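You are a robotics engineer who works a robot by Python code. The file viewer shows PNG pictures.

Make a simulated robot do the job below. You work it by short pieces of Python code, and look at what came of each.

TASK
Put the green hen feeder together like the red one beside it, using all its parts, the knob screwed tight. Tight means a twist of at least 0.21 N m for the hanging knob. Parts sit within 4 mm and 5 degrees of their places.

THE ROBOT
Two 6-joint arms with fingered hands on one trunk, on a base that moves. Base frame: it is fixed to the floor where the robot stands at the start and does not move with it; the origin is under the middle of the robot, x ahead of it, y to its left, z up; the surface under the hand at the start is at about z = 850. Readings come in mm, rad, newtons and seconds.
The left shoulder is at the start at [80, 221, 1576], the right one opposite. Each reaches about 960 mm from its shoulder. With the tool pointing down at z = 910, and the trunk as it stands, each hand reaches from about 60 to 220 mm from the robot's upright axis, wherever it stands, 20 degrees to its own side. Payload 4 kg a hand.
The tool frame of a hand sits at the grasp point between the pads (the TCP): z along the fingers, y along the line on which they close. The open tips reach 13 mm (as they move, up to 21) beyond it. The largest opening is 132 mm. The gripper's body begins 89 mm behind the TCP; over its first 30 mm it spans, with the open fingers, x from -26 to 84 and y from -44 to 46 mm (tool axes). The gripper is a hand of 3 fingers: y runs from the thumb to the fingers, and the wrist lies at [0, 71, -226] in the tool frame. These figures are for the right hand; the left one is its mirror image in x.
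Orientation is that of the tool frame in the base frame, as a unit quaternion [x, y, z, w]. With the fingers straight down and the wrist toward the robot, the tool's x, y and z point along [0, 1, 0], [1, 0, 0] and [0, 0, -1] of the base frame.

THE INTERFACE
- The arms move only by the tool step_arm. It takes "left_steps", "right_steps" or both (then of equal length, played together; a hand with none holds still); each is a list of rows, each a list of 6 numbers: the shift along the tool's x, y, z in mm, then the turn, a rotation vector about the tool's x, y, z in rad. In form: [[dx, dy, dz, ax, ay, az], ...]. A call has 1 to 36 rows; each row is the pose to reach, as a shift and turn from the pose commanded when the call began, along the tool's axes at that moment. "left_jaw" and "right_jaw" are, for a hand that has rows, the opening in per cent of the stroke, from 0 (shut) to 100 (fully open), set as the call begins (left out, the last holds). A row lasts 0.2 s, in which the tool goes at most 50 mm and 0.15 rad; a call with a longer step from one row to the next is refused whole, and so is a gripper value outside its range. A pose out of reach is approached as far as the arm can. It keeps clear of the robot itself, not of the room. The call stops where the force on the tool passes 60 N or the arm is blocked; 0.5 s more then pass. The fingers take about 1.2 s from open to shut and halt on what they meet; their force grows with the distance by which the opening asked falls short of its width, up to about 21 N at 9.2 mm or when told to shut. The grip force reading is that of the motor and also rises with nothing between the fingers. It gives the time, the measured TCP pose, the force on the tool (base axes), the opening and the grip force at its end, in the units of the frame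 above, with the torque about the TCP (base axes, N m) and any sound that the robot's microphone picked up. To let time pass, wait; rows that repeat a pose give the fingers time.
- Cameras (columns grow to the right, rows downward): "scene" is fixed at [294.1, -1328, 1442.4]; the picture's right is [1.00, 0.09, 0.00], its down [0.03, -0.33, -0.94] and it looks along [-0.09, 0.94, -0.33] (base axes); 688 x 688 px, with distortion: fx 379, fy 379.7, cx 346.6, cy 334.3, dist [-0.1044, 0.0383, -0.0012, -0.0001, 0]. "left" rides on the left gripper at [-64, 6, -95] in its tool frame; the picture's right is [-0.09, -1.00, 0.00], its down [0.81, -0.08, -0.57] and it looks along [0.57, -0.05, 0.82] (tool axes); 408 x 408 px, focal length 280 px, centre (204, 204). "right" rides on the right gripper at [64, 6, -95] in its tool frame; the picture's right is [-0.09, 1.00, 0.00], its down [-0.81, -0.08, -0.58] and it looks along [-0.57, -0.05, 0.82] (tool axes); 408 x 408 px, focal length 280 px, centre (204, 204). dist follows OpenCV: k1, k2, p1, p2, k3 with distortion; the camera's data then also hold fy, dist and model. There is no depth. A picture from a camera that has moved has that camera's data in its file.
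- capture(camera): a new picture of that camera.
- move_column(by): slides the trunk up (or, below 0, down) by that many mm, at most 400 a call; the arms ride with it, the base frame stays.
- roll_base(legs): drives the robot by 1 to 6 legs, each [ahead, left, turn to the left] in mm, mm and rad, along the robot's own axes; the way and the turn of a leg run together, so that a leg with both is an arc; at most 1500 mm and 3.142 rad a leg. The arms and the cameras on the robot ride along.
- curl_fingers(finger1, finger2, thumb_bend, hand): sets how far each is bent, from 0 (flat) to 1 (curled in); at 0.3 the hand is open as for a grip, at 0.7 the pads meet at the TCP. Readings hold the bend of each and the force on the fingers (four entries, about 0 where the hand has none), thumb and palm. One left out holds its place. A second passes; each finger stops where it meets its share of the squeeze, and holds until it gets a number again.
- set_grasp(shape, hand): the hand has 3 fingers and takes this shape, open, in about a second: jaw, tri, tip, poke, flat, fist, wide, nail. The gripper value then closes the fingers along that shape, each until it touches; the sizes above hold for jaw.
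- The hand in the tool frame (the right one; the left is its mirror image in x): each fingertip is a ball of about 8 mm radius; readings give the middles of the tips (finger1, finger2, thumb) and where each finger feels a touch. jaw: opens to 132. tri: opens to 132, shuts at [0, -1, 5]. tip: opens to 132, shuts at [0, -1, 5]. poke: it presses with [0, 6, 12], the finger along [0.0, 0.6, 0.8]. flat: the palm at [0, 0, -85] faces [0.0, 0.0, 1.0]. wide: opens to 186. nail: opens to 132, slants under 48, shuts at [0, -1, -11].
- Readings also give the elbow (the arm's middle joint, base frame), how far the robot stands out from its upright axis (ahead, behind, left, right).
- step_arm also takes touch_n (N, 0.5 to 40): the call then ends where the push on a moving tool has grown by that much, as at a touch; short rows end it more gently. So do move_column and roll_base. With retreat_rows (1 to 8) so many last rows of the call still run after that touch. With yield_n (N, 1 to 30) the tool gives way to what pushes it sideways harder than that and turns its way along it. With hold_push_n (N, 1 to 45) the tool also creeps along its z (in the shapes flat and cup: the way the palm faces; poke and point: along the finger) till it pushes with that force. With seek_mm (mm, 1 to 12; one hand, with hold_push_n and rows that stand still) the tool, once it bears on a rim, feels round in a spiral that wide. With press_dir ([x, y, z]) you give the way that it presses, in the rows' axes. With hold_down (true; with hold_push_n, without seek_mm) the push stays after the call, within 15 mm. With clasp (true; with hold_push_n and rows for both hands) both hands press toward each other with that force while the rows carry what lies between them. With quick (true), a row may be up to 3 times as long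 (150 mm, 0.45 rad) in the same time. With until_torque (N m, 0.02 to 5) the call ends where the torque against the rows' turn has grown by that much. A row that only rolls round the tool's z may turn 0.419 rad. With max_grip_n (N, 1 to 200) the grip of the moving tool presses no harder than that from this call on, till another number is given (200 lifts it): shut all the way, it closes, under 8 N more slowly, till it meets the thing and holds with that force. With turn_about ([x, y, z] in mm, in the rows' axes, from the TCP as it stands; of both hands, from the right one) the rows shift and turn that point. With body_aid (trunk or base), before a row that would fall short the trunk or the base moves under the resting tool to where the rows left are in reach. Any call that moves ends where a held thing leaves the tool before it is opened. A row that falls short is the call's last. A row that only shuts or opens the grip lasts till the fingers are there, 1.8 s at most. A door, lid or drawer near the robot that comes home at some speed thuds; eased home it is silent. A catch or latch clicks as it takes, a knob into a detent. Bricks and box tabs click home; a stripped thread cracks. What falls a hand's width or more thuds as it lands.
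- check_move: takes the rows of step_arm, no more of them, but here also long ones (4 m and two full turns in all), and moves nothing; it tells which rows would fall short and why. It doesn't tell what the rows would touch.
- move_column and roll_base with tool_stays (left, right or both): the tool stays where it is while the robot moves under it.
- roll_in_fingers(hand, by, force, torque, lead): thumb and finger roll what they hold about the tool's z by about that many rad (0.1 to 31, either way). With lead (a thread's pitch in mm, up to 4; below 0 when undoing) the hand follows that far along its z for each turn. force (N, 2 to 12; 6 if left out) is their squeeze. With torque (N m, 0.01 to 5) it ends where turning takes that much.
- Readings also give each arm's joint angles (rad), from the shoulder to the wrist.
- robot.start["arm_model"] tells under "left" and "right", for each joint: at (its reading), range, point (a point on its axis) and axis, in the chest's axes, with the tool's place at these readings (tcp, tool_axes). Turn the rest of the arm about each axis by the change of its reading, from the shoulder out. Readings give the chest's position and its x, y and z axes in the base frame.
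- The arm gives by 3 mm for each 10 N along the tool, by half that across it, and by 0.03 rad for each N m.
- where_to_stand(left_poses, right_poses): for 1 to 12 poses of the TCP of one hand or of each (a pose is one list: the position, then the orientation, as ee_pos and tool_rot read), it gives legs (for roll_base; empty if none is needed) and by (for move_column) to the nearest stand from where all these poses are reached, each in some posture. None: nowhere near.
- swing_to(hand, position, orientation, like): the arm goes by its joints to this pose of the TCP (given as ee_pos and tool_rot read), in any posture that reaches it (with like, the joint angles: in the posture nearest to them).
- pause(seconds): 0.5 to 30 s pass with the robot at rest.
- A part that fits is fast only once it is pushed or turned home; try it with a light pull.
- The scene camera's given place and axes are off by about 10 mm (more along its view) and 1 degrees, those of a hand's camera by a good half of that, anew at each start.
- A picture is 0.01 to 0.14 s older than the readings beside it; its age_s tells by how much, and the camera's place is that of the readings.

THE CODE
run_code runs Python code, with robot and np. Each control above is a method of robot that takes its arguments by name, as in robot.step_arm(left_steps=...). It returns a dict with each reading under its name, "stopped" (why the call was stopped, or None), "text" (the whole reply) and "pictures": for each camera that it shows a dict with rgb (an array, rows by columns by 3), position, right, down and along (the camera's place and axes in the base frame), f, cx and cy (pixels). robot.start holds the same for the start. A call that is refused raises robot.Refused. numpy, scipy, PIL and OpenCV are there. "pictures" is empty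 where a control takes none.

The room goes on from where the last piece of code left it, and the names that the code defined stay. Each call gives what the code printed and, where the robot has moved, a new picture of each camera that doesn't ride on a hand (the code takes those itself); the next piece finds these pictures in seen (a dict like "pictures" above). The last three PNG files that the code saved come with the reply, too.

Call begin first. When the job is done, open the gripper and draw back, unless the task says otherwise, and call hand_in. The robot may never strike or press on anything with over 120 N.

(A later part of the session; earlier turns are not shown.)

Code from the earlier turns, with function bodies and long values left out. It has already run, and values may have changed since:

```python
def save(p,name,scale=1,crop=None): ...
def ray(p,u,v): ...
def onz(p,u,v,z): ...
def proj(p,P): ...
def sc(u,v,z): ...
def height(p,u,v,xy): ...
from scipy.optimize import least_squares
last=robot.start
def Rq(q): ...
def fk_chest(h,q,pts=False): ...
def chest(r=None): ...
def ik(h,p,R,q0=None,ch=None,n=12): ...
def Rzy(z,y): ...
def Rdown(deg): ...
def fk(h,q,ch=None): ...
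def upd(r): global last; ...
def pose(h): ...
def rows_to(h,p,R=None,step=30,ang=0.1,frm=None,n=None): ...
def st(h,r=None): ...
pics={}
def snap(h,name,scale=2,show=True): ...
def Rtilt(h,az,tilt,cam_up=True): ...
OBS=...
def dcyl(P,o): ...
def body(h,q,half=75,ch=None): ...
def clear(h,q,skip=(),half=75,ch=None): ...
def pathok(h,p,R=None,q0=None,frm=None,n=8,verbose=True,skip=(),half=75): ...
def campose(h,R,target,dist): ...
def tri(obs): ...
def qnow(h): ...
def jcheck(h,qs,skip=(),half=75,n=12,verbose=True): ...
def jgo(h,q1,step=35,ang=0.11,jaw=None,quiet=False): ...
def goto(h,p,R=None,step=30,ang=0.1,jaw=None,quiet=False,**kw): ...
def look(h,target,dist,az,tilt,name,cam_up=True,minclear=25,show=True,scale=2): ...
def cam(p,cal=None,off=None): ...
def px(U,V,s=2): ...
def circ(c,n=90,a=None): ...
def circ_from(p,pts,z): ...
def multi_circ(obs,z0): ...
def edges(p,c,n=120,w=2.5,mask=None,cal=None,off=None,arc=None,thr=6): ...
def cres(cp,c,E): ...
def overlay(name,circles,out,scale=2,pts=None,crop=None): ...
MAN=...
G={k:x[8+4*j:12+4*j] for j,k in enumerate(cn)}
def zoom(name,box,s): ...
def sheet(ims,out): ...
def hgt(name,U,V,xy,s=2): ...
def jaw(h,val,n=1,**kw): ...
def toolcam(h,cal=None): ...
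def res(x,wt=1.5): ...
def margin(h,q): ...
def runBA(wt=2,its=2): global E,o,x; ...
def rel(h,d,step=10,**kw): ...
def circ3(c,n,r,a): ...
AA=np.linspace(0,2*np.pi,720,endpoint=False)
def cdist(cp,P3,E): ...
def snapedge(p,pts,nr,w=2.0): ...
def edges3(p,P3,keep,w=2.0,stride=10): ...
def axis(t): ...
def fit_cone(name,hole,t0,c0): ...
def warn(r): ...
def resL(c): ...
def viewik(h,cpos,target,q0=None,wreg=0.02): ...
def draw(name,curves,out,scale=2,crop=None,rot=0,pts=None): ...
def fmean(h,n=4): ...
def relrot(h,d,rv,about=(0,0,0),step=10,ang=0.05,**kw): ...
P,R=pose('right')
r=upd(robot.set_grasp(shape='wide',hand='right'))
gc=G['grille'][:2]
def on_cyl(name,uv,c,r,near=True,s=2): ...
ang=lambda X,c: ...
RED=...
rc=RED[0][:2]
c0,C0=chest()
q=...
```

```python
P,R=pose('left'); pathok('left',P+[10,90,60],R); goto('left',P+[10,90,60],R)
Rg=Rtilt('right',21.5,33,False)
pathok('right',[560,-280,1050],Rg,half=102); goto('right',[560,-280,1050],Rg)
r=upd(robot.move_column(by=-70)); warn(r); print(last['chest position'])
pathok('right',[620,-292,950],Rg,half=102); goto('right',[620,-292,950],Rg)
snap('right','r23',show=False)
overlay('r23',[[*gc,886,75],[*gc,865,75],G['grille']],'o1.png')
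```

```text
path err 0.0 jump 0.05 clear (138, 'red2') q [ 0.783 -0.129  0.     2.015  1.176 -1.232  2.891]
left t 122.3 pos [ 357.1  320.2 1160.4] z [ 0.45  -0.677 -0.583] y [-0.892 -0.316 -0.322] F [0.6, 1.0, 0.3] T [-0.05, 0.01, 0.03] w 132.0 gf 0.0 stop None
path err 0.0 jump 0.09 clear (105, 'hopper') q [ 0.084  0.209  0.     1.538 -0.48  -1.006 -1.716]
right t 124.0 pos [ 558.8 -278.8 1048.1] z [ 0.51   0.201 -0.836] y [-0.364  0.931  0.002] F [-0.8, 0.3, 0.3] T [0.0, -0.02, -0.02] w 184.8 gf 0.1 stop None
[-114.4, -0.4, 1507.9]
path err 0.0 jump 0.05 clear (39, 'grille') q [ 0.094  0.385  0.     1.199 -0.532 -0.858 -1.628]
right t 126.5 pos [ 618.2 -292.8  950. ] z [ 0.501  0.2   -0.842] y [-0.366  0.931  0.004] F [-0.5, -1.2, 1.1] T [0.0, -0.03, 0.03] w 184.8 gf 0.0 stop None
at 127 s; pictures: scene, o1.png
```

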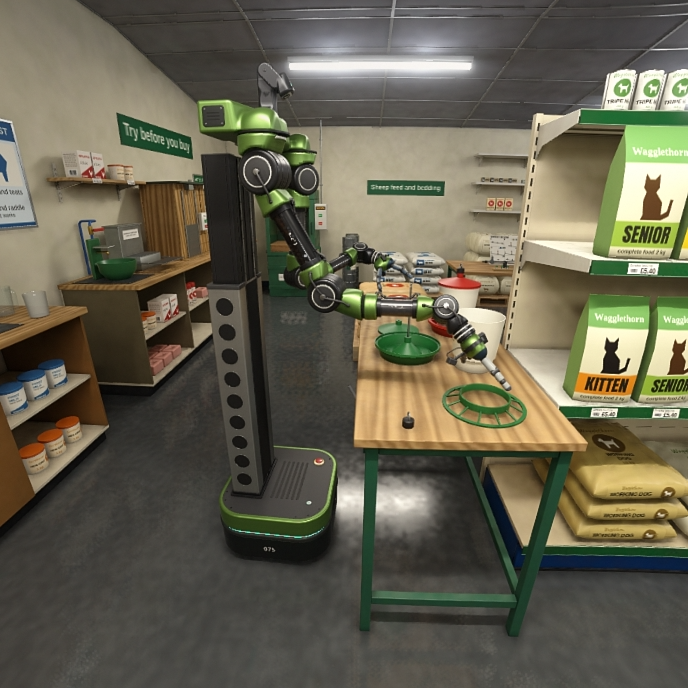

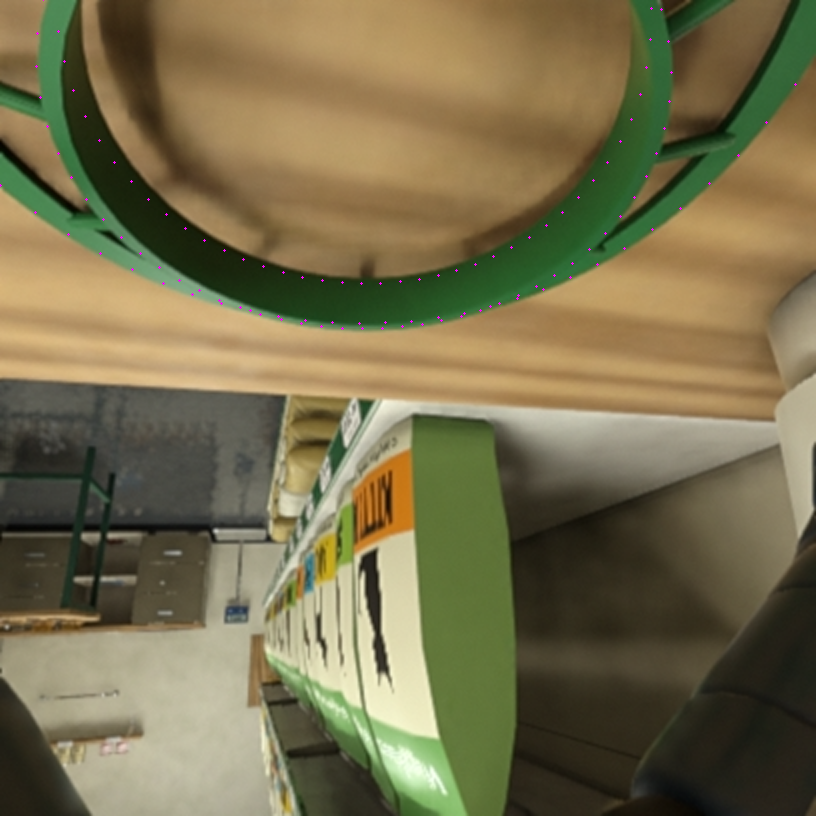

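```python
goto('right',[619.6,-292.1,900],Rg,step=12,jaw=91)
r=goto('right',[619.6,-292.1,877.8],Rg,step=3,touch_n=3)
ft=np.array(last['right_fingertips']); P,R=pose('right'); print(P+ft@R.T)
snap('right','r24');
```

```text
right t 128.0 pos [ 620.5 -291.6  900.9] z [ 0.508  0.201 -0.837] y [-0.364  0.932  0.003] F [0.7, 0.2, 0.7] T [-0.01, 0.0, -0.01] w 171.9 gf 0.1 stop None
right t 130.1 pos [ 619.9 -290.9  875.9] z [ 0.506  0.199 -0.839] y [-0.372  0.928 -0.004] F [-0.9, -0.5, -0.3] T [-0.02, 0.02, -0.02] w 171.9 gf 0.0 stop None
[[ 573.065 -210.442  875.577]
 [ 591.908 -203.072  887.385]
 [ 650.581 -380.164  883.454]]
at 130 s; pictures: scene, r24.png
```

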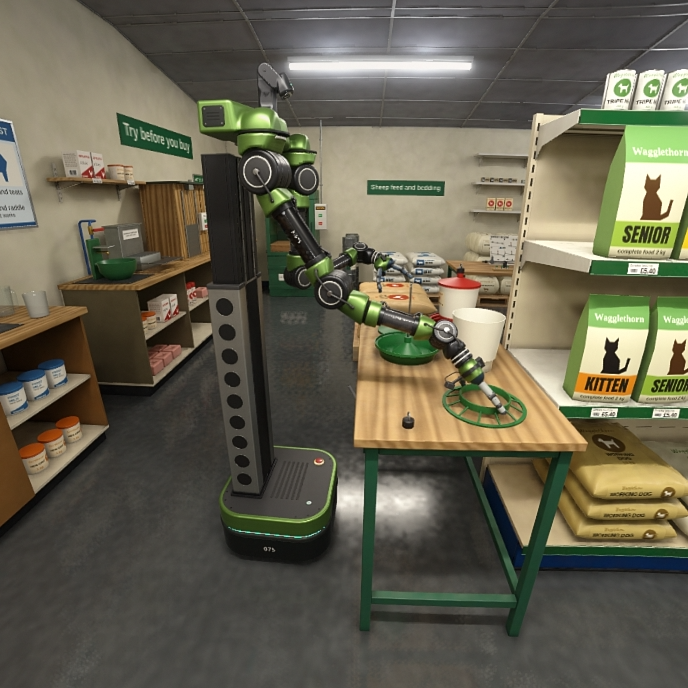

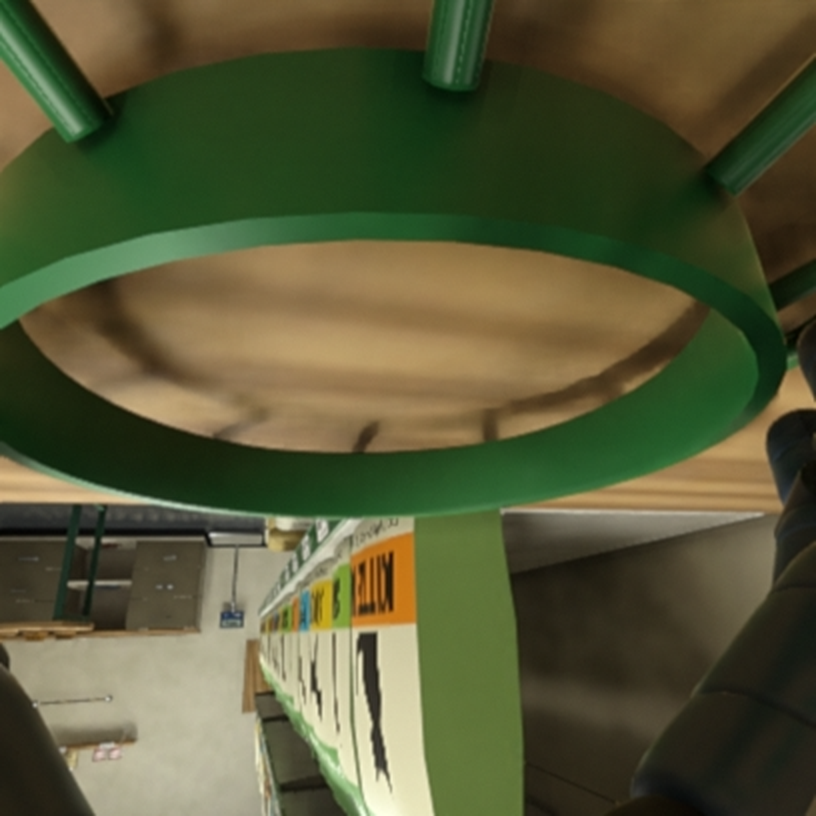

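```python
jaw('right',50,n=4,max_grip_n=14); print(last.get('right_touch'),last['right_mean force'])
snap('right','r25')
rel('right',[0,0,25],step=5)
fmean('right'); print(last.get('right_touch'),last['right_fingertips'])
snap('right','r26');
```

```text
right w 153.9 gf 13.5 tips [[11.4, 82.0, 0.3], [-11.9, 82.1, 1.1], [-0.3, -85.1, -3.2]] ff [6.7, 6.2, 0.1, 0.0, 13.7, 0.1] bend [0.23, 0.23, 0.32]
[[10.9, 71.3, -17.5], [-11.0, 75.5, -3.3], [-0.1, -76.3, -10.4]] [0.16, -0.1, 1.27]
right t 133.2 pos [ 618.8 -292.   901.2] z [ 0.506  0.199 -0.839] y [-0.372  0.928 -0.004] F [-0.1, -0.5, -0.8] T [0.01, 0.02, -0.02] w 153.8 gf 13.7 stop None
right Fmean [-0.01, -0.01, -0.38] T [-0.01, 0.02, 0.01] w 153.8 ff [6.8, 6.5, 0.0, 0.1, 12.9, 0.1]
[[10.7, 74.2, -9.4], [-11.3, 76.0, -2.9], [0.5, -76.3, -10.0]] [[11.4, 82.0, 0.3], [-11.9, 82.1, 1.1], [0.5, -85.3, -1.5]]
at 134 s; pictures: scene, r25.png, r26.png
```

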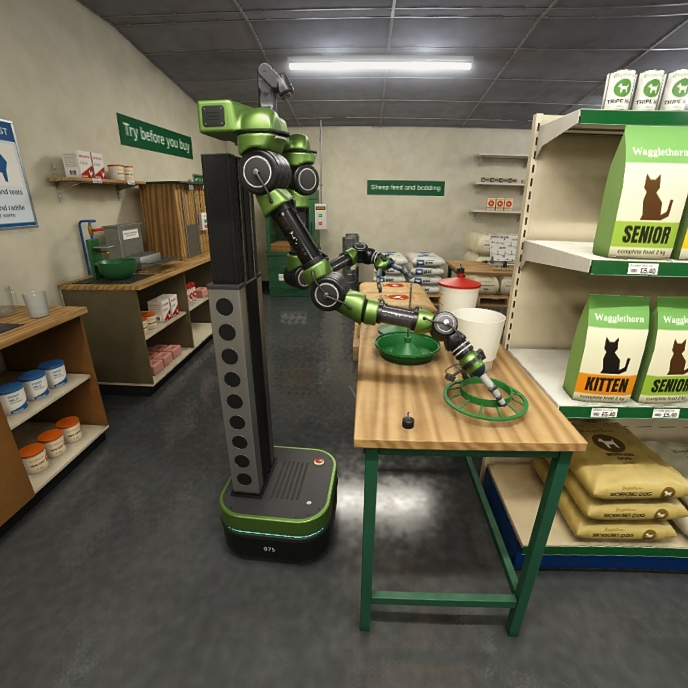

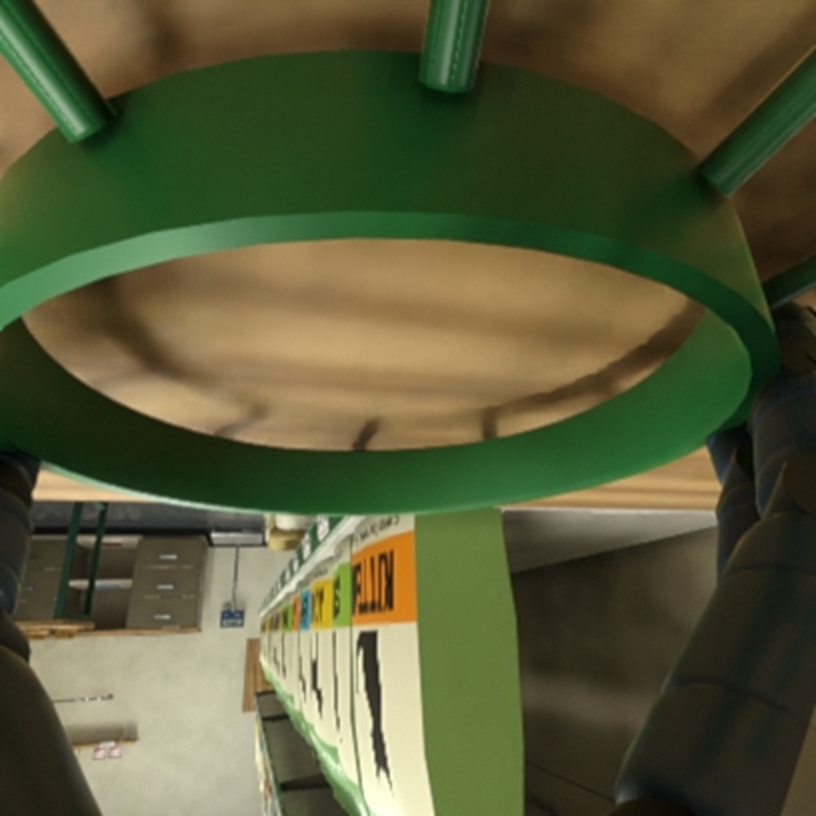

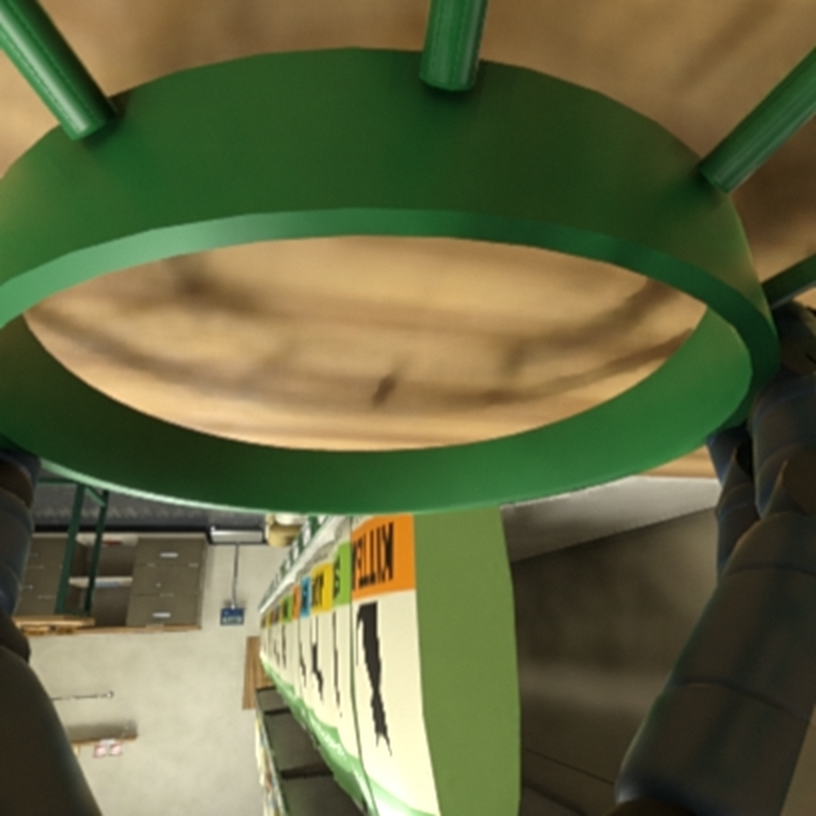

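```python
def fit_rings(name,y0,rings,ws=(4,2.5,1.5),verbose=True):
    """y: centre(3), tilt(2); rings: (dz along axis, r, keep(u,v))"""
    p=pics[name]; cp=cam(p); y=np.array(y0,float)
    for w in ws:
        n=axis(y[3:]); Es=[edges3(p,circ3(y[:3]+dz*n,n,r,AA),k,w,6) for dz,r,k in rings]
        def f(y):
            n=axis(y[3:]); return np.concatenate([cdist(cp,circ3(y[:3]+dz*n,n,r,AA),e) for (dz,r,k),e in zip(rings,Es) if len(e)])
        o=least_squares(f,y,loss='soft_l1',f_scale=0.5,x_scale=[1,1,1,.01,.01]); y=o.x
    if verbose: print(name,'c',y[:3],'tilt',np.degrees(y[3:]),'rms',round(np.sqrt(np.mean(o.fun**2)),2),[len(e) for e in Es],'tool',p['tR'].T@(y[:3]-p['tp']))
    return y
def fit_pts(name,y0,rings):
    cp=cam(pics[name])
    def f(y):
        n=axis(y[3:]); return np.concatenate([cdist(cp,circ3(y[:3]+dz*n,n,r,AA),np.array([px(*uv) for uv in e])) for dz,r,e in rings])
    o=least_squares(f,np.array(y0,float),x_scale=[1,1,1,.01,.01]); y=o.x; p=pics[name]
    print(name,'c',y[:3],'tilt',np.degrees(y[3:]),'rms',round(np.sqrt(np.mean(o.fun**2)),2),'tool',p['tR'].T@(y[:3]-p['tp'])); return y
y24=fit_pts('r24',[*gc,886,0,0],[(0,75.3,[(0,288),(380,212),(787,365),(380,518),(100,485),(650,468),(650,258),(150,235)]),(0,71.3,[(380,240),(756,370),(20,320)]),(-20,75.3,[(380,48),(200,70),(620,100)]),(-20,71.3,[(380,452),(150,420),(600,410)])])
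y26=fit_pts('r26',[*gc,911,0,0],[(0,75.3,[(0,283),(380,208),(780,360),(380,515),(100,483),(650,463),(650,256),(150,230)]),(0,71.3,[(380,235),(752,365),(22,315)]),(-20,75.3,[(380,47),(200,68),(620,103)]),(-20,71.3,[(380,450),(150,418),(600,408)])])
del OBS['grille']
pathok('right',[530,-260,1090],Rg,half=90); goto('right',[530,-260,1090],Rg,step=22)
r=upd(robot.move_column(by=70)); warn(r); print(last['chest position'])
Rg2=Rtilt('right',44,33,False)
pathok('right',[470,-120,1195],Rg2,half=90); goto('right',[470,-120,1195],Rg2,step=22,ang=0.05)
pathok('right',[407,84,1195],Rg2,half=90); goto('right',[407,84,1195],Rg2,step=20)
snap('right','r27'); snap('left','l8');
```

```text
r24 c [ 619.1   -290.809  884.793] tilt [0.865 0.197] rms 1.87 tool [-4.244  0.35  -7.848]
r26 c [ 619.564 -292.907  909.504] tilt [0.768 0.101] rms 1.77 tool [-4.555 -1.267 -6.819]
path err 0.0 jump 0.16 clear (51, 'table') q [ 0.039  0.194  0.     1.887 -0.447 -1.324 -1.837]
right t 136.6 pos [ 530.6 -257.5 1090.9] z [ 0.507  0.198 -0.839] y [-0.362  0.932  0.002] F [-0.6, 0.0, 0.1] T [0.01, -0.03, 0.0] w 153.8 gf 13.9 stop None
[-114.9, 1.5, 1575.0]
path err 0.0 jump 0.04 clear (127, 'rod') q [-0.176  0.117  0.     2.112 -0.309 -1.407 -2.032]
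right t 140.1 pos [ 471.8 -120.8 1194.3] z [ 0.389  0.373 -0.842] y [-0.695  0.719 -0.003] F [-0.2, 0.5, -0.1] T [-0.01, 0.02, -0.02] w 154.0 gf 14.3 stop None
path err 0.0 jump 0.07 clear (51, 'rod') q [-0.723  0.196  0.     2.006 -0.671 -1.592 -1.635]
right t 143.1 pos [ 404.1   83.2 1197.9] z [ 0.394  0.385 -0.835] y [-0.696  0.718  0.003] F [0.1, 0.2, -1.1] T [0.01, 0.0, 0.02] w 153.9 gf 13.7 stop None
at 143 s; pictures: scene, r27.png, l8.png
```

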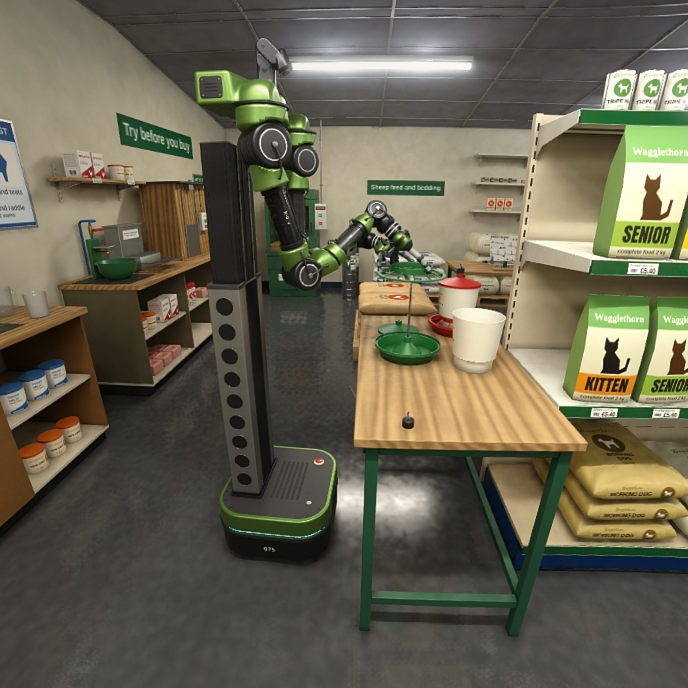

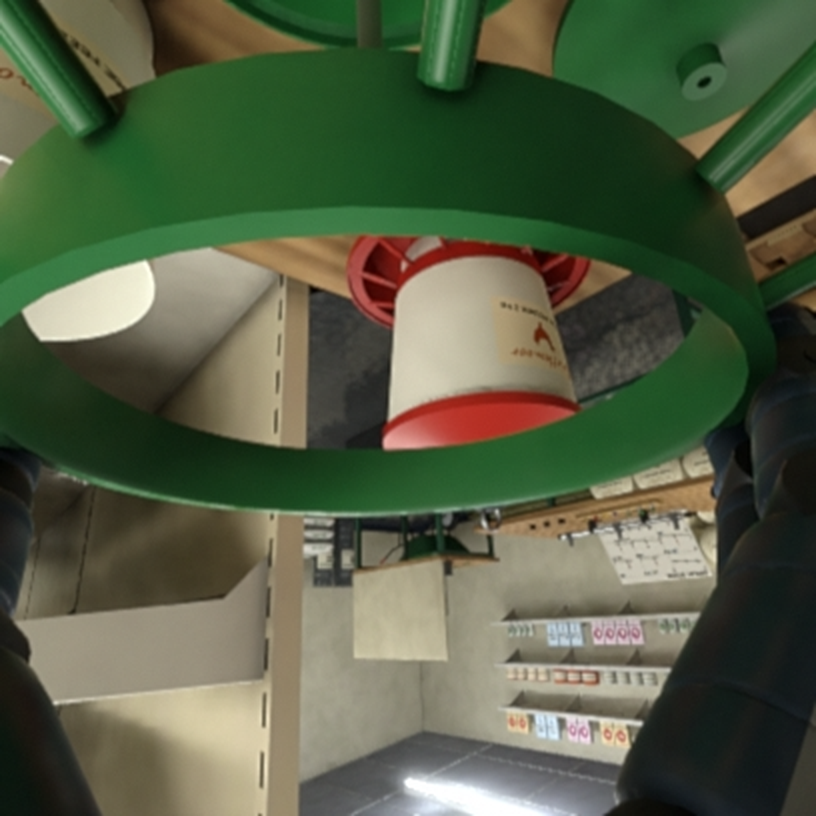

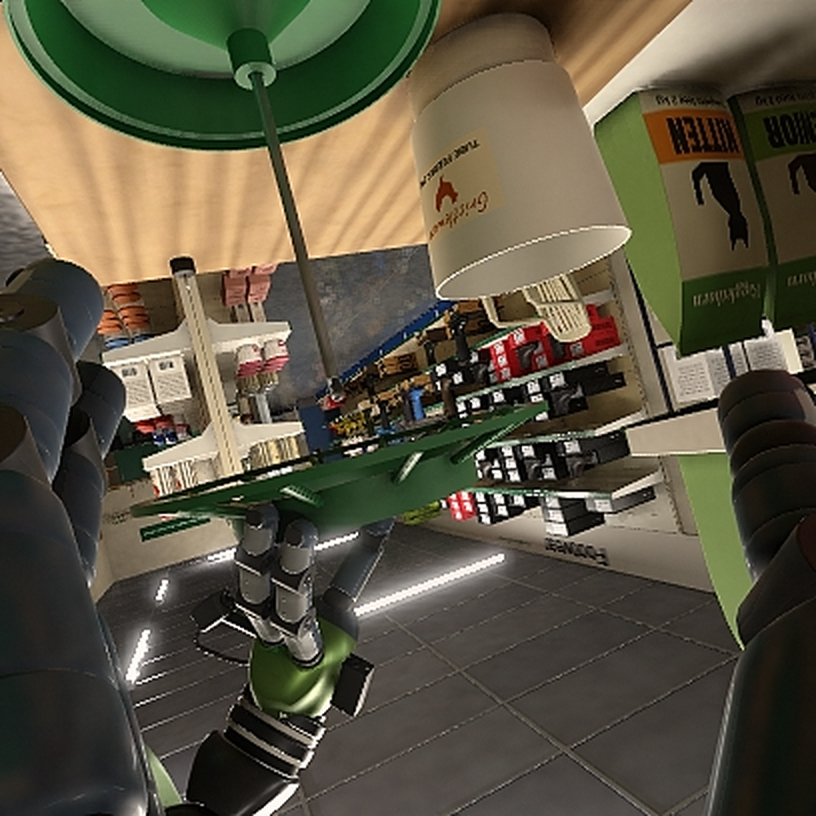

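```python
r=goto('right',[407,84.5,1070],Rg2,step=5,touch_n=3)
if not r['stopped']: r=goto('right',[407.3,84.7,942],Rg2,step=5,touch_n=3)
q=viewik('left',np.array([400,330,1130.]),[408,95,900]); cl=jcheck('left',[q])
if cl[0]>30: jgo('left',q)
snap('right','r28'); snap('left','l9');
```

```text
right t 148.9 pos [ 408.7   84.8 1068.8] z [ 0.397  0.377 -0.837] y [-0.696  0.718 -0.007] F [0.7, 0.1, -0.5] T [-0.01, 0.01, -0.01] w 153.8 gf 13.6 stop None
right t 154.7 pos [405.5  84.  942.8] z [ 0.385  0.378 -0.842] y [-0.698  0.716  0.003] F [-0.8, -0.6, -0.9] T [0.03, -0.02, 0.03] w 154.7 gf 13.6 stop None
q [ 0.294 -0.106  0.     1.923  0.699 -1.087  2.441] campos err [-0.  0. -0.] dir err 7.522047926789542e-05 tcp [ 404.  249. 1049.]
jclear (108, 'lid')
left t 156.8 pos [ 401.9  248.6 1049.4] z [ 0.222 -0.21  -0.952] y [-0.903  0.325 -0.282] F [0.1, 0.5, -0.3] T [0.0, 0.01, 0.0] w 132.0 gf 0.0 stop None
  q [ 0.293 -0.106  0.     1.922  0.698 -1.087  2.44 ] want [ 0.294 -0.106  0.     1.923  0.699 -1.087  2.441]
at 157 s; pictures: scene, r28.png, l9.png
```

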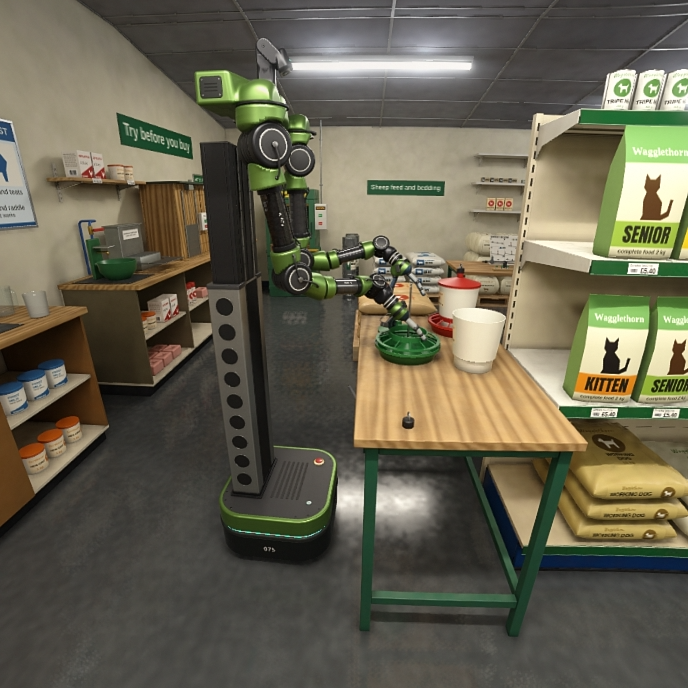

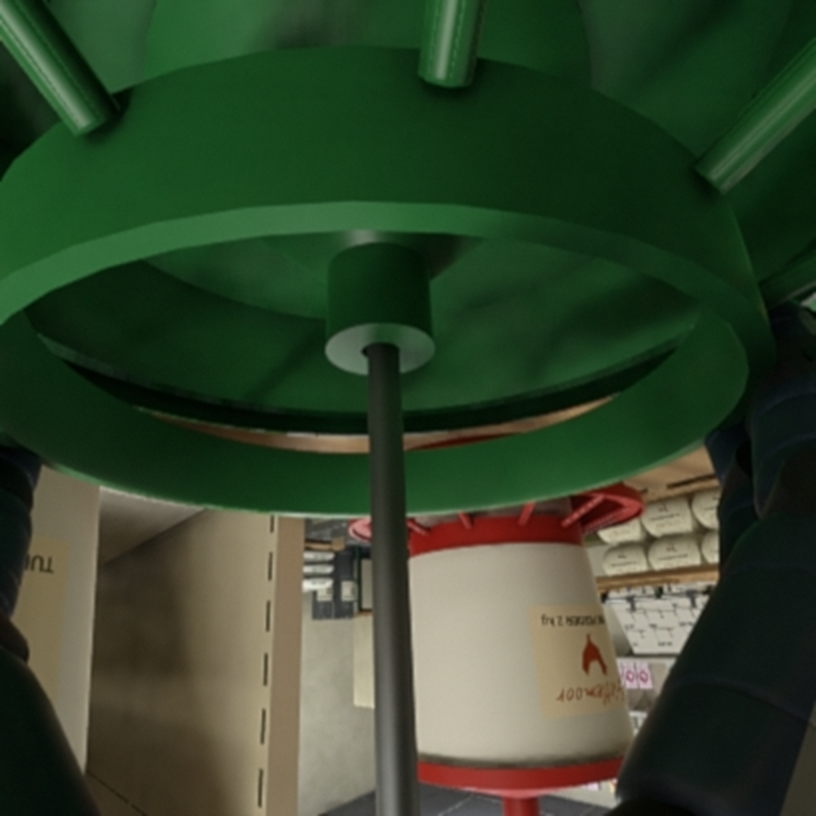

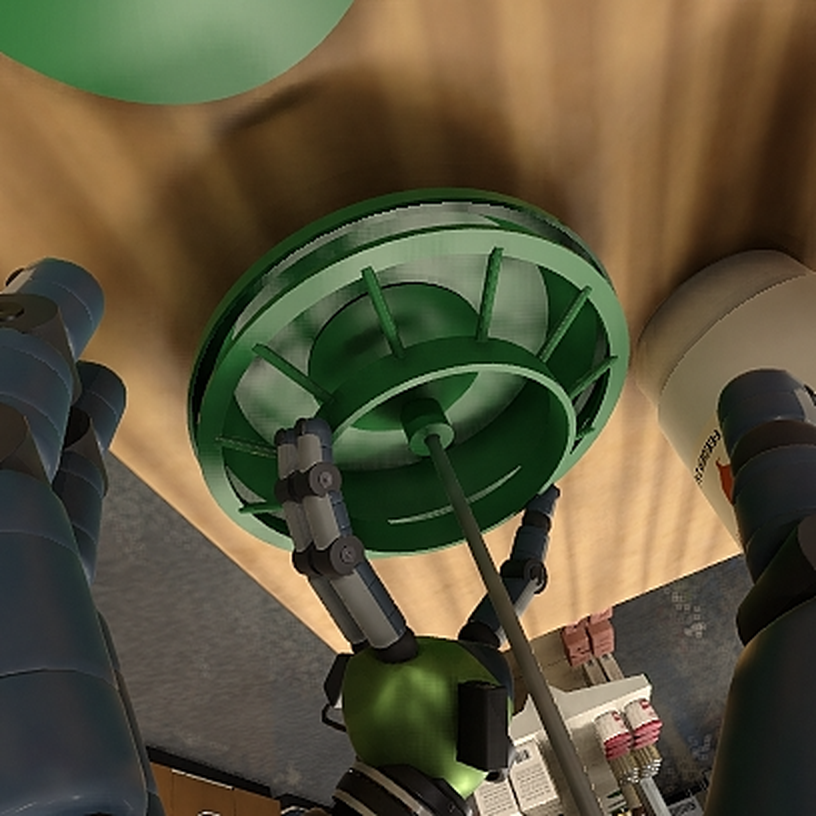

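```python
P,R=pose('right')
y28=fit_pts('r28',[407,84,951,0,0],[(0,75.3,[(0,280),(380,203),(775,362),(380,516),(100,483),(650,463),(650,250),(150,226)]),(0,71.3,[(380,230),(747,365),(20,312)]),(-20,75.3,[(380,45),(200,66),(620,101)]),(-20,71.3,[(380,451),(150,418),(600,408)])])
print('stem',circ_from(pics['r28'],[(325,349),(435,348),(380,323),(380,375)],925), onz(cam(pics['r28']),*px(382,349),925))
y9=fit_pts('l9',[407,84,951,0,0],[(0,75.3,[(470,364),(577,420),(335,425),(555,470)]),(-31.5,125.2,[(440,228),(628,365),(197,440),(400,552),(290,283),(560,258)])])
print('stem in left',onz(cam(pics['l9']),*px(432,435),925))
draw('l9',[circ3(y9[:3],axis(y9[3:]),75.3,AA[::10]),circ3(y9[:3]-31.5*axis(y9[3:]),axis(y9[3:]),125.2,AA[::8]),circ(G['panrim'])],'o1.png',scale=4,crop=(80,80,330,300));
```

```text
r28 c [405.576  82.927 950.332] tilt [0.701 0.228] rms 1.66 tool [-3.712 -0.588 -6.687]
stem [407.968  86.873 925.     13.323] [406.757  86.457 925.   ]
l9 c [408.403  82.004 947.205] tilt [-2.119  0.793] rms 1.71 tool [139.255 -31.179 133.703]
stem in left [411.627  88.492 925.   ]
at 157 s; pictures: o1.png
```

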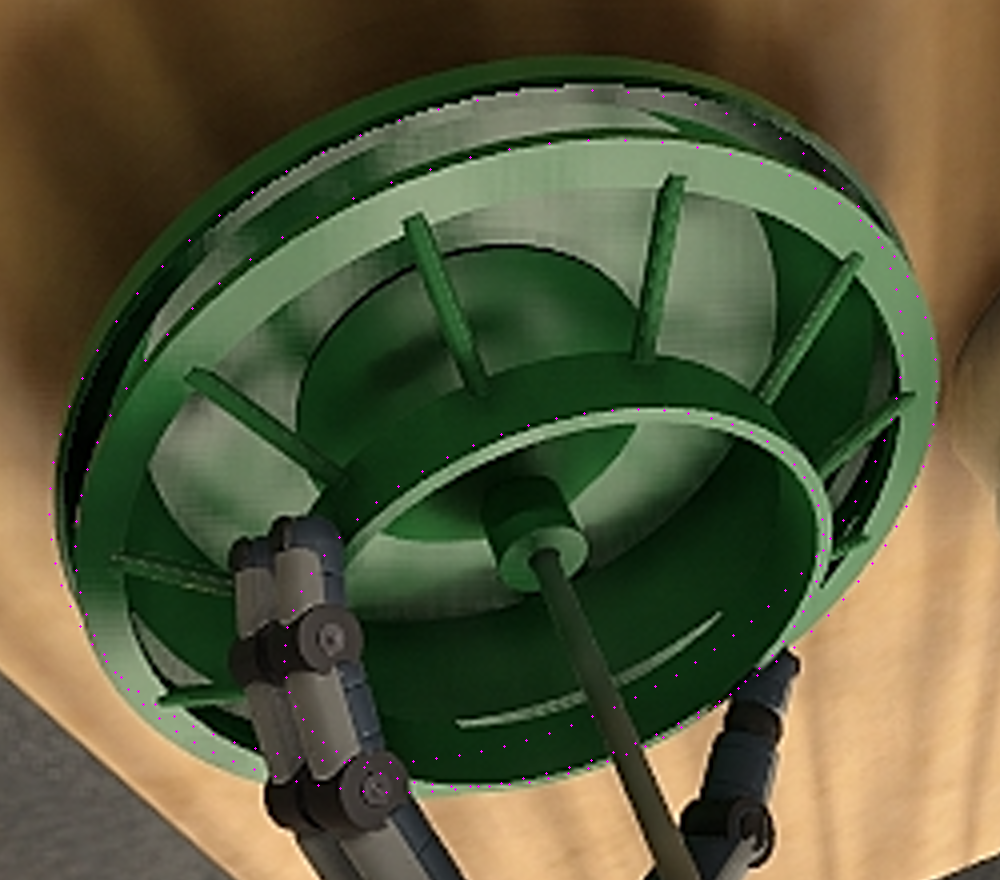

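```python
rel('right',[2,2.3,-11],step=3,touch_n=3)
snap('left','l10',show=False)
r=rel('right',[0,0,-20],step=1,touch_n=2.5); fmean('right')
snap('left','l11',show=False); snap('right','r29',show=False)
sheet([zoom('l10',(80,80,330,300),4),zoom('l11',(80,80,330,300),4)],'z1.png')
```

```text
right t 158.1 pos [406.4  85.2 930.5] z [ 0.385  0.378 -0.842] y [-0.698  0.716  0.003] F [0.2, 0.3, 0.0] T [0.01, 0.0, 0.0] w 154.7 gf 13.9 stop None
  >> stopped in row 13 (right hand): the force on the tool changed by as much as was asked; the commanded pose now lies on the row's line, as far along as the tool got
right t 161.2 pos [407.1  85.  921.6] z [ 0.385  0.377 -0.842] y [-0.696  0.718  0.003] F [-1.4, -0.6, 2.5] T [-0.01, -0.02, -0.04] w 151.5 gf 14.0 stop stopped in row 13 (right hand): the force on the tool changed by as much as was asked; the commanded pose now lies on the row's line, as far along as the tool got
right Fmean [-0.98, -0.69, 3.54] T [0.03, 0.04, -0.05] w 148.5 ff [4.9, 5.7, 0.0, 0.0, 10.4, 0.1]
at 162 s; pictures: scene, z1.png
```

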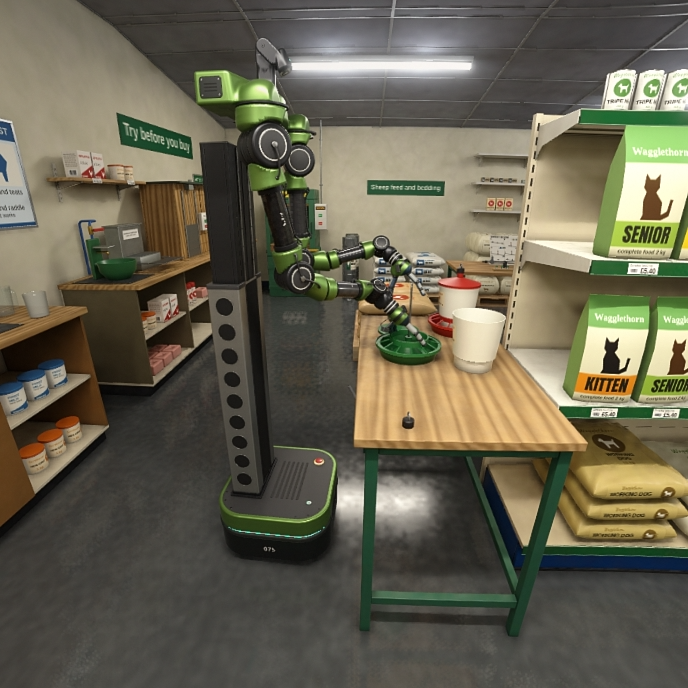

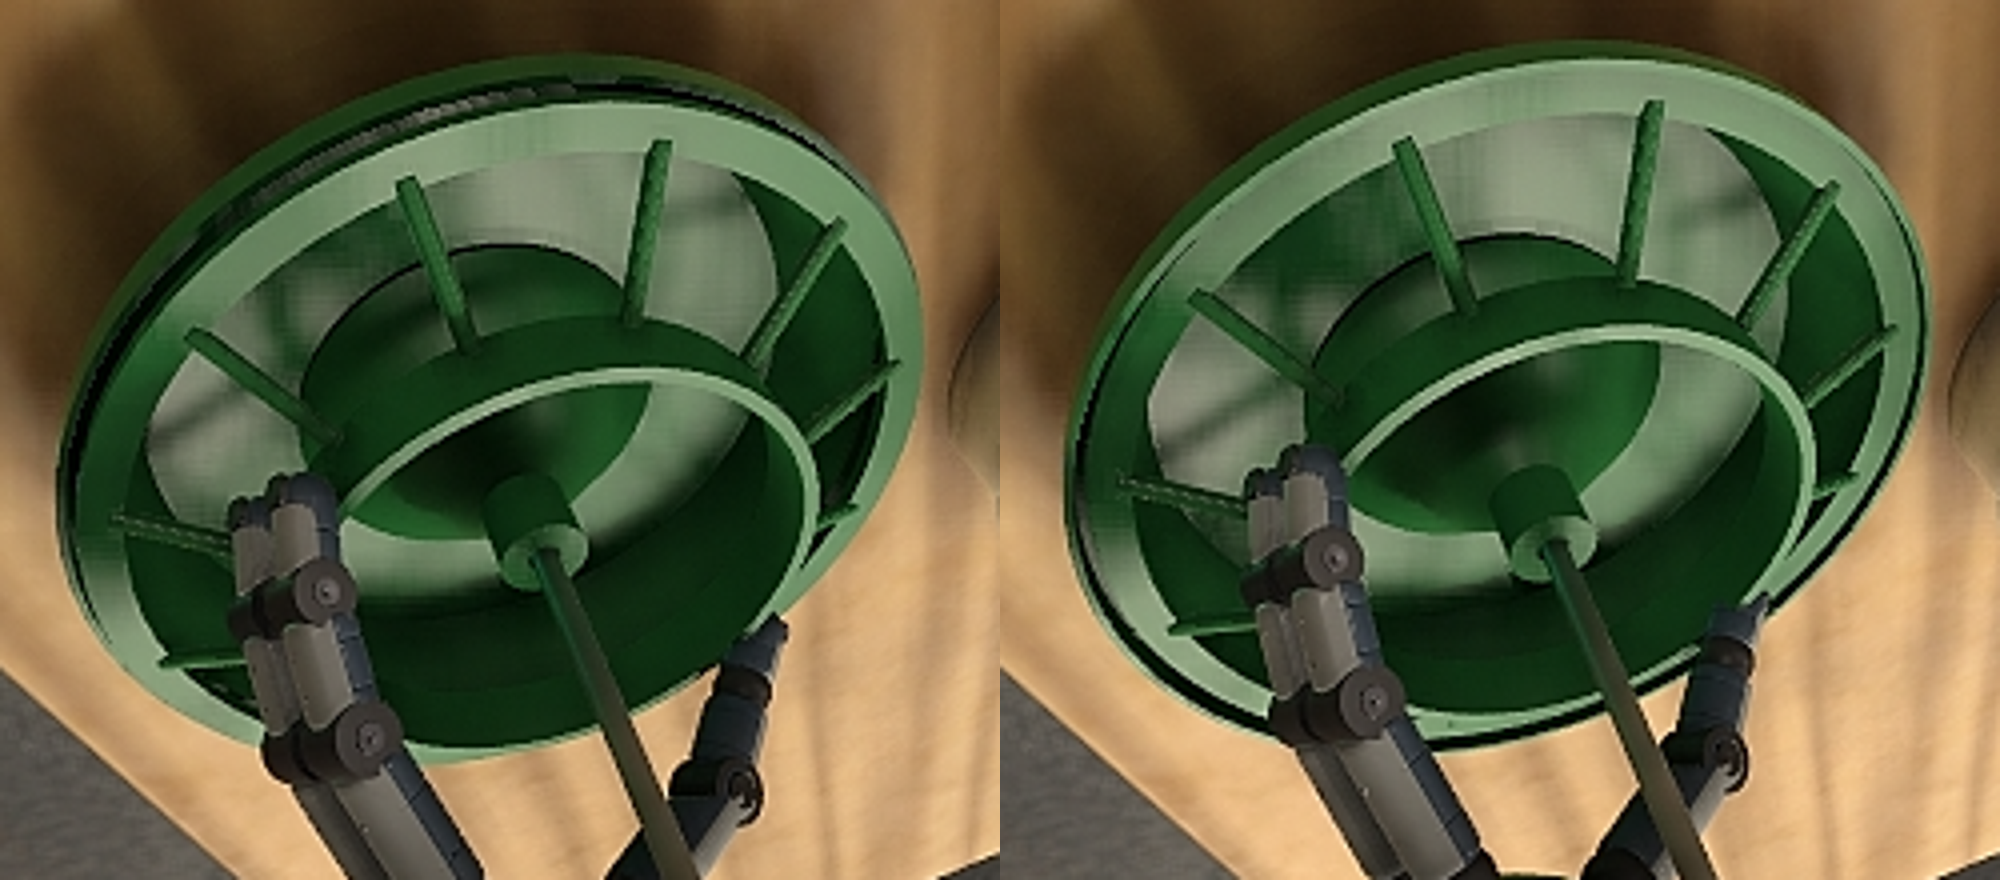

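```python
print(last.get('right_touch'),last['right_fingertips'])
save(pics['r29'],'r29.png',2)
jaw('right',92,n=3)
hv=np.array([np.cos(np.radians(44)),np.sin(np.radians(44)),0])
rel('right',np.array([0,0,35])-hv*10,step=6,touch_n=4)
rel('right',np.array([0,0,60])-hv*50,step=15)
snap('right','r30'); snap('left','l12',show=False); sheet([zoom('l12',(80,80,330,300),4)],'z1.png')
```

```text
[[11.1, 72.8, -2.2], [-10.9, 75.4, 0.0], [-0.1, -74.2, -7.9]] [[11.8, 77.2, 3.3], [-12.1, 78.1, 2.6], [0.7, -81.0, -0.3]]
right w 173.1 gf 0.1 tips [[12.3, 93.0, -8.1], [-11.8, 93.8, -7.1], [-0.1, -95.4, -9.4]] ff [0.0, 0.0, 0.1, 0.0, 0.0, 0.1] bend [0.12, 0.12, 0.31]
right t 166.7 pos [401.4  79.2 956.6] z [ 0.385  0.378 -0.842] y [-0.698  0.716  0.003] F [-0.1, -0.3, 0.0] T [0.0, -0.01, 0.03] w 173.2 gf 0.0 stop None
right t 168.8 pos [ 365.    44.8 1016.3] z [ 0.385  0.378 -0.842] y [-0.698  0.716  0.003] F [-0.5, -0.7, -0.8] T [-0.01, -0.03, 0.01] w 173.2 gf 0.0 stop None
at 169 s; pictures: scene, r29.png, r30.png, z1.png
```

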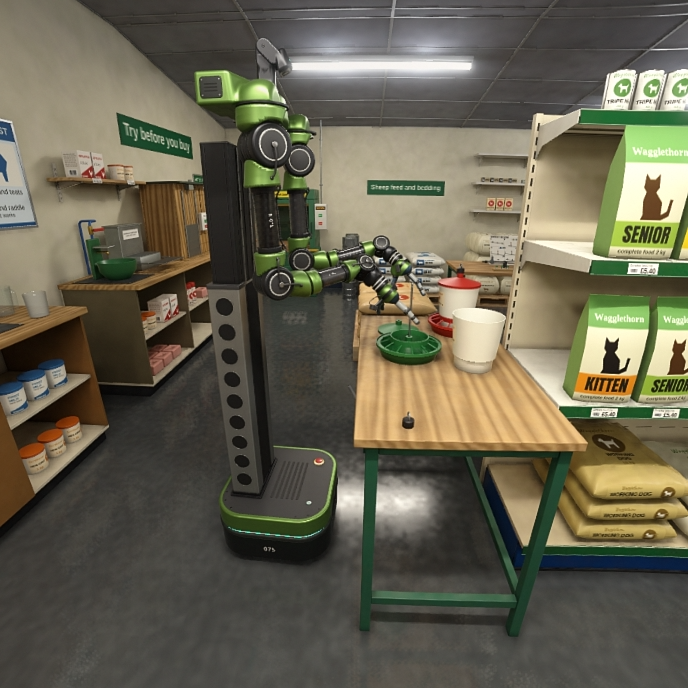

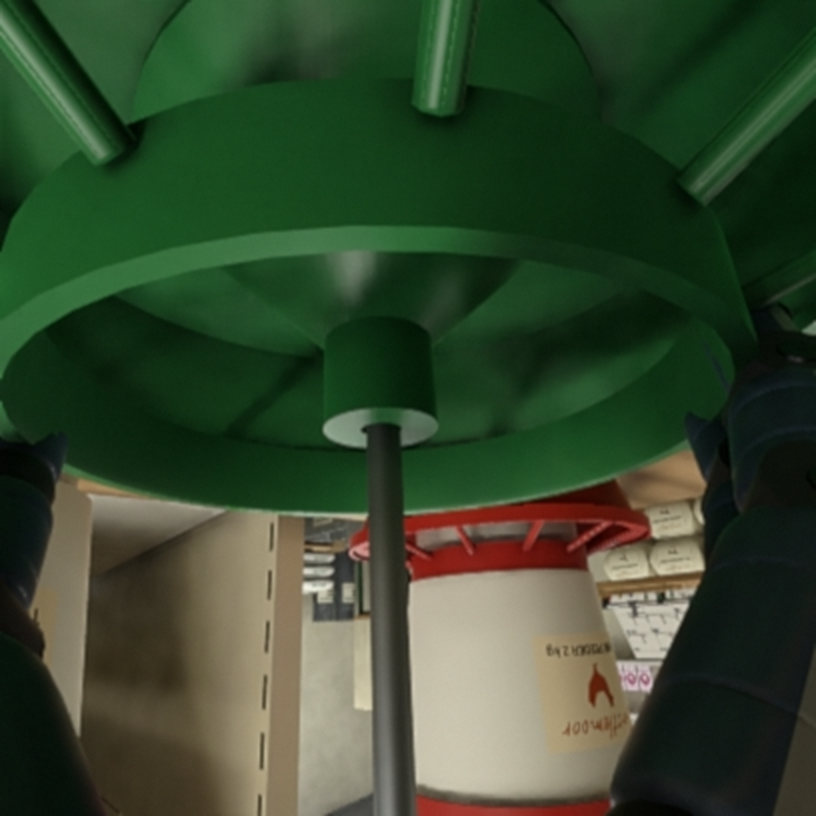

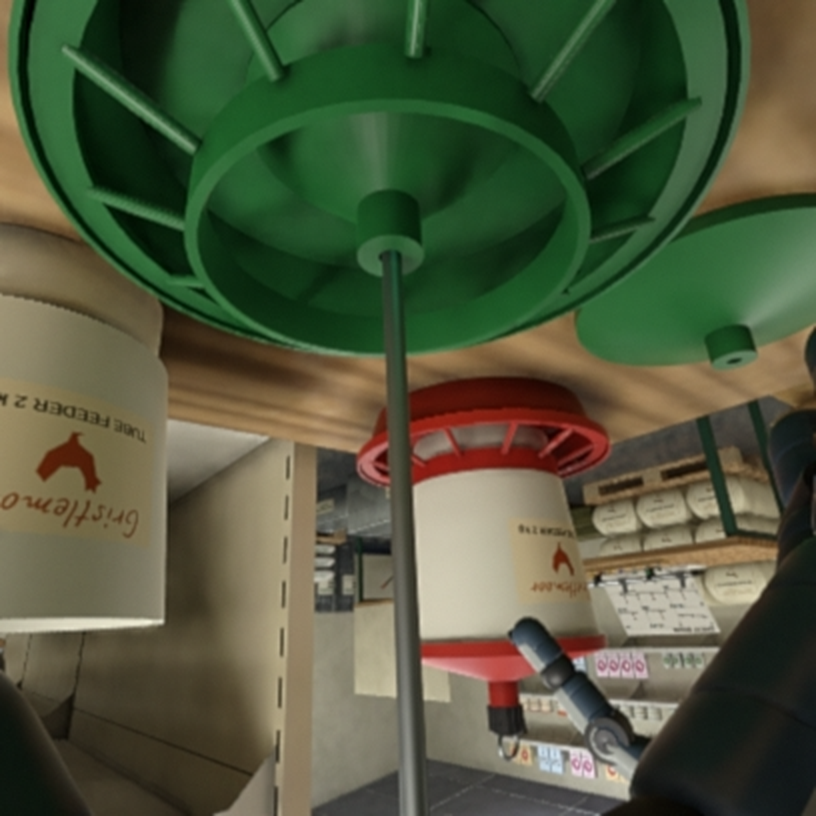

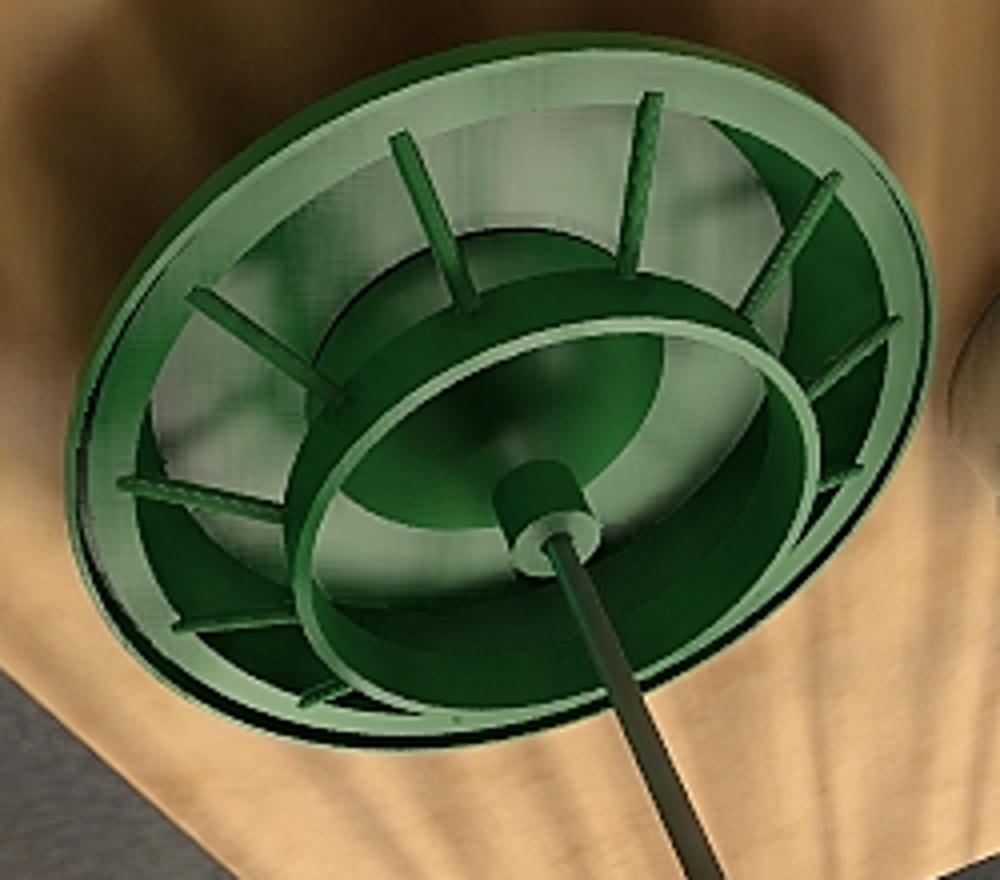

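```python
y30=fit_pts('r30',[412,91,926,0,0],[(0,75.3,[(185,235),(390,98),(591,225),(390,353),(250,125),(530,132)]),(0,71.3,[(197,232),(390,112),(580,222)]),(-20,75.3,[(390,43),(300,62)])])
print('stem',circ_from(pics['r30'],[(357,256),(424,255),(390,235),(390,277)],925))
print('pan',circ_from(pics['r30'],[(9,70),(750,60),(150,300),(650,258),(330,352)],901))
print('left: pan',circ_from(pics['l12'],[((80+u/4)*2,(80+v/4)*2) for u,v in [(66,470),(938,320),(400,754),(590,47)]],901))
c0,C0=chest()
for yaw in [130,150,170]:
    q=np.array([-0.3,0.6,0,0.9,-0.3,-1,-2.2]); print(yaw)
    for p,dy,dz in [((648,-2.5,1034),0,-80),((648,-2.5,1120),0,-80),((560,0,1250),5,0),((520,20,1350),13.5,0),((412,91,1350),13.5,0),((412,91,1066),13.5,0)]:
        q,e=ik('right',np.array(p,float),Rdown(yaw+dy),q0=q,ch=(c0+[0,0,dz],C0)); print('   ',p,q,round(e,3),round(margin('right',q),2))
```

```text
r30 c [411.921  90.443 929.162] tilt [ 1.842 -1.019] rms 1.01 tool [ -8.078  -0.26  108.685]
stem [411.617  90.392 925.     13.177]
pan [412.97   90.493 901.    130.468]
left: pan [416.473  86.928 901.    130.877]
130
    (648, -2.5, 1034) [-0.401  1.14   0.     0.211 -0.718 -1.183 -1.644] 0.045 0.18
    (648, -2.5, 1120) [-0.402  1.106  0.     0.533 -0.668 -1.436 -1.845] 0.0 0.5
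    (560, 0, 1250) [-0.459  0.798  0.     1.289 -0.669 -1.772 -2.145] 0.0 0.24
    (520, 20, 1350) [-0.513  0.859  0.     1.506 -0.68  -1.943 -2.386] 0.0 0.06
    (412, 91, 1350) [-0.752  0.718  0.     1.748 -0.849 -2.007 -2.356] 0.138 0.0
    (412, 91, 1066) [-0.733  0.419  0.     1.393 -0.681 -1.63  -1.879] 0.0 0.38
150
    (648, -2.5, 1034) [-0.386  0.999  0.     0.495 -0.603 -1.102 -2.064] 0.0 0.46
    (648, -2.5, 1120) [-0.386  0.974  0.     0.796 -0.547 -1.334 -2.223] 0.0 0.67
    (560, 0, 1250) [-0.439  0.741  0.     1.398 -0.516 -1.638 -2.438] 0.0 0.37
    (520, 20, 1350) [-0.488  0.818  0.     1.596 -0.485 -1.843 -2.637] 0.0 0.16
    (412, 91, 1350) [-0.715  0.724  0.     1.8   -0.64  -2.007 -2.573] 0.004 0.0
    (412, 91, 1066) [-0.715  0.355  0.     1.489 -0.576 -1.446 -2.185] 0.0 0.56
170
    (648, -2.5, 1034) [-0.358  0.888  0.     0.713 -0.393 -1.013 -2.502] 0.0 0.5
    (648, -2.5, 1120) [-0.358  0.904  0.     0.933 -0.351 -1.233 -2.597] 0.0 0.4
    (560, 0, 1250) [-0.406  0.702  0.     1.472 -0.308 -1.541 -2.742] 0.0 0.26
    (520, 20, 1350) [-0.451  0.791  0.     1.654 -0.251 -1.78  -2.89 ] 0.0 0.11
    (412, 91, 1350) [-0.68   0.695  0.     1.867 -0.408 -1.935 -2.795] 0.0 0.07
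    (412, 91, 1066) [-0.681  0.307  0.     1.56  -0.397 -1.292 -2.526] 0.0 0.48
at 169 s; pictures: none, as the robot has not moved
```

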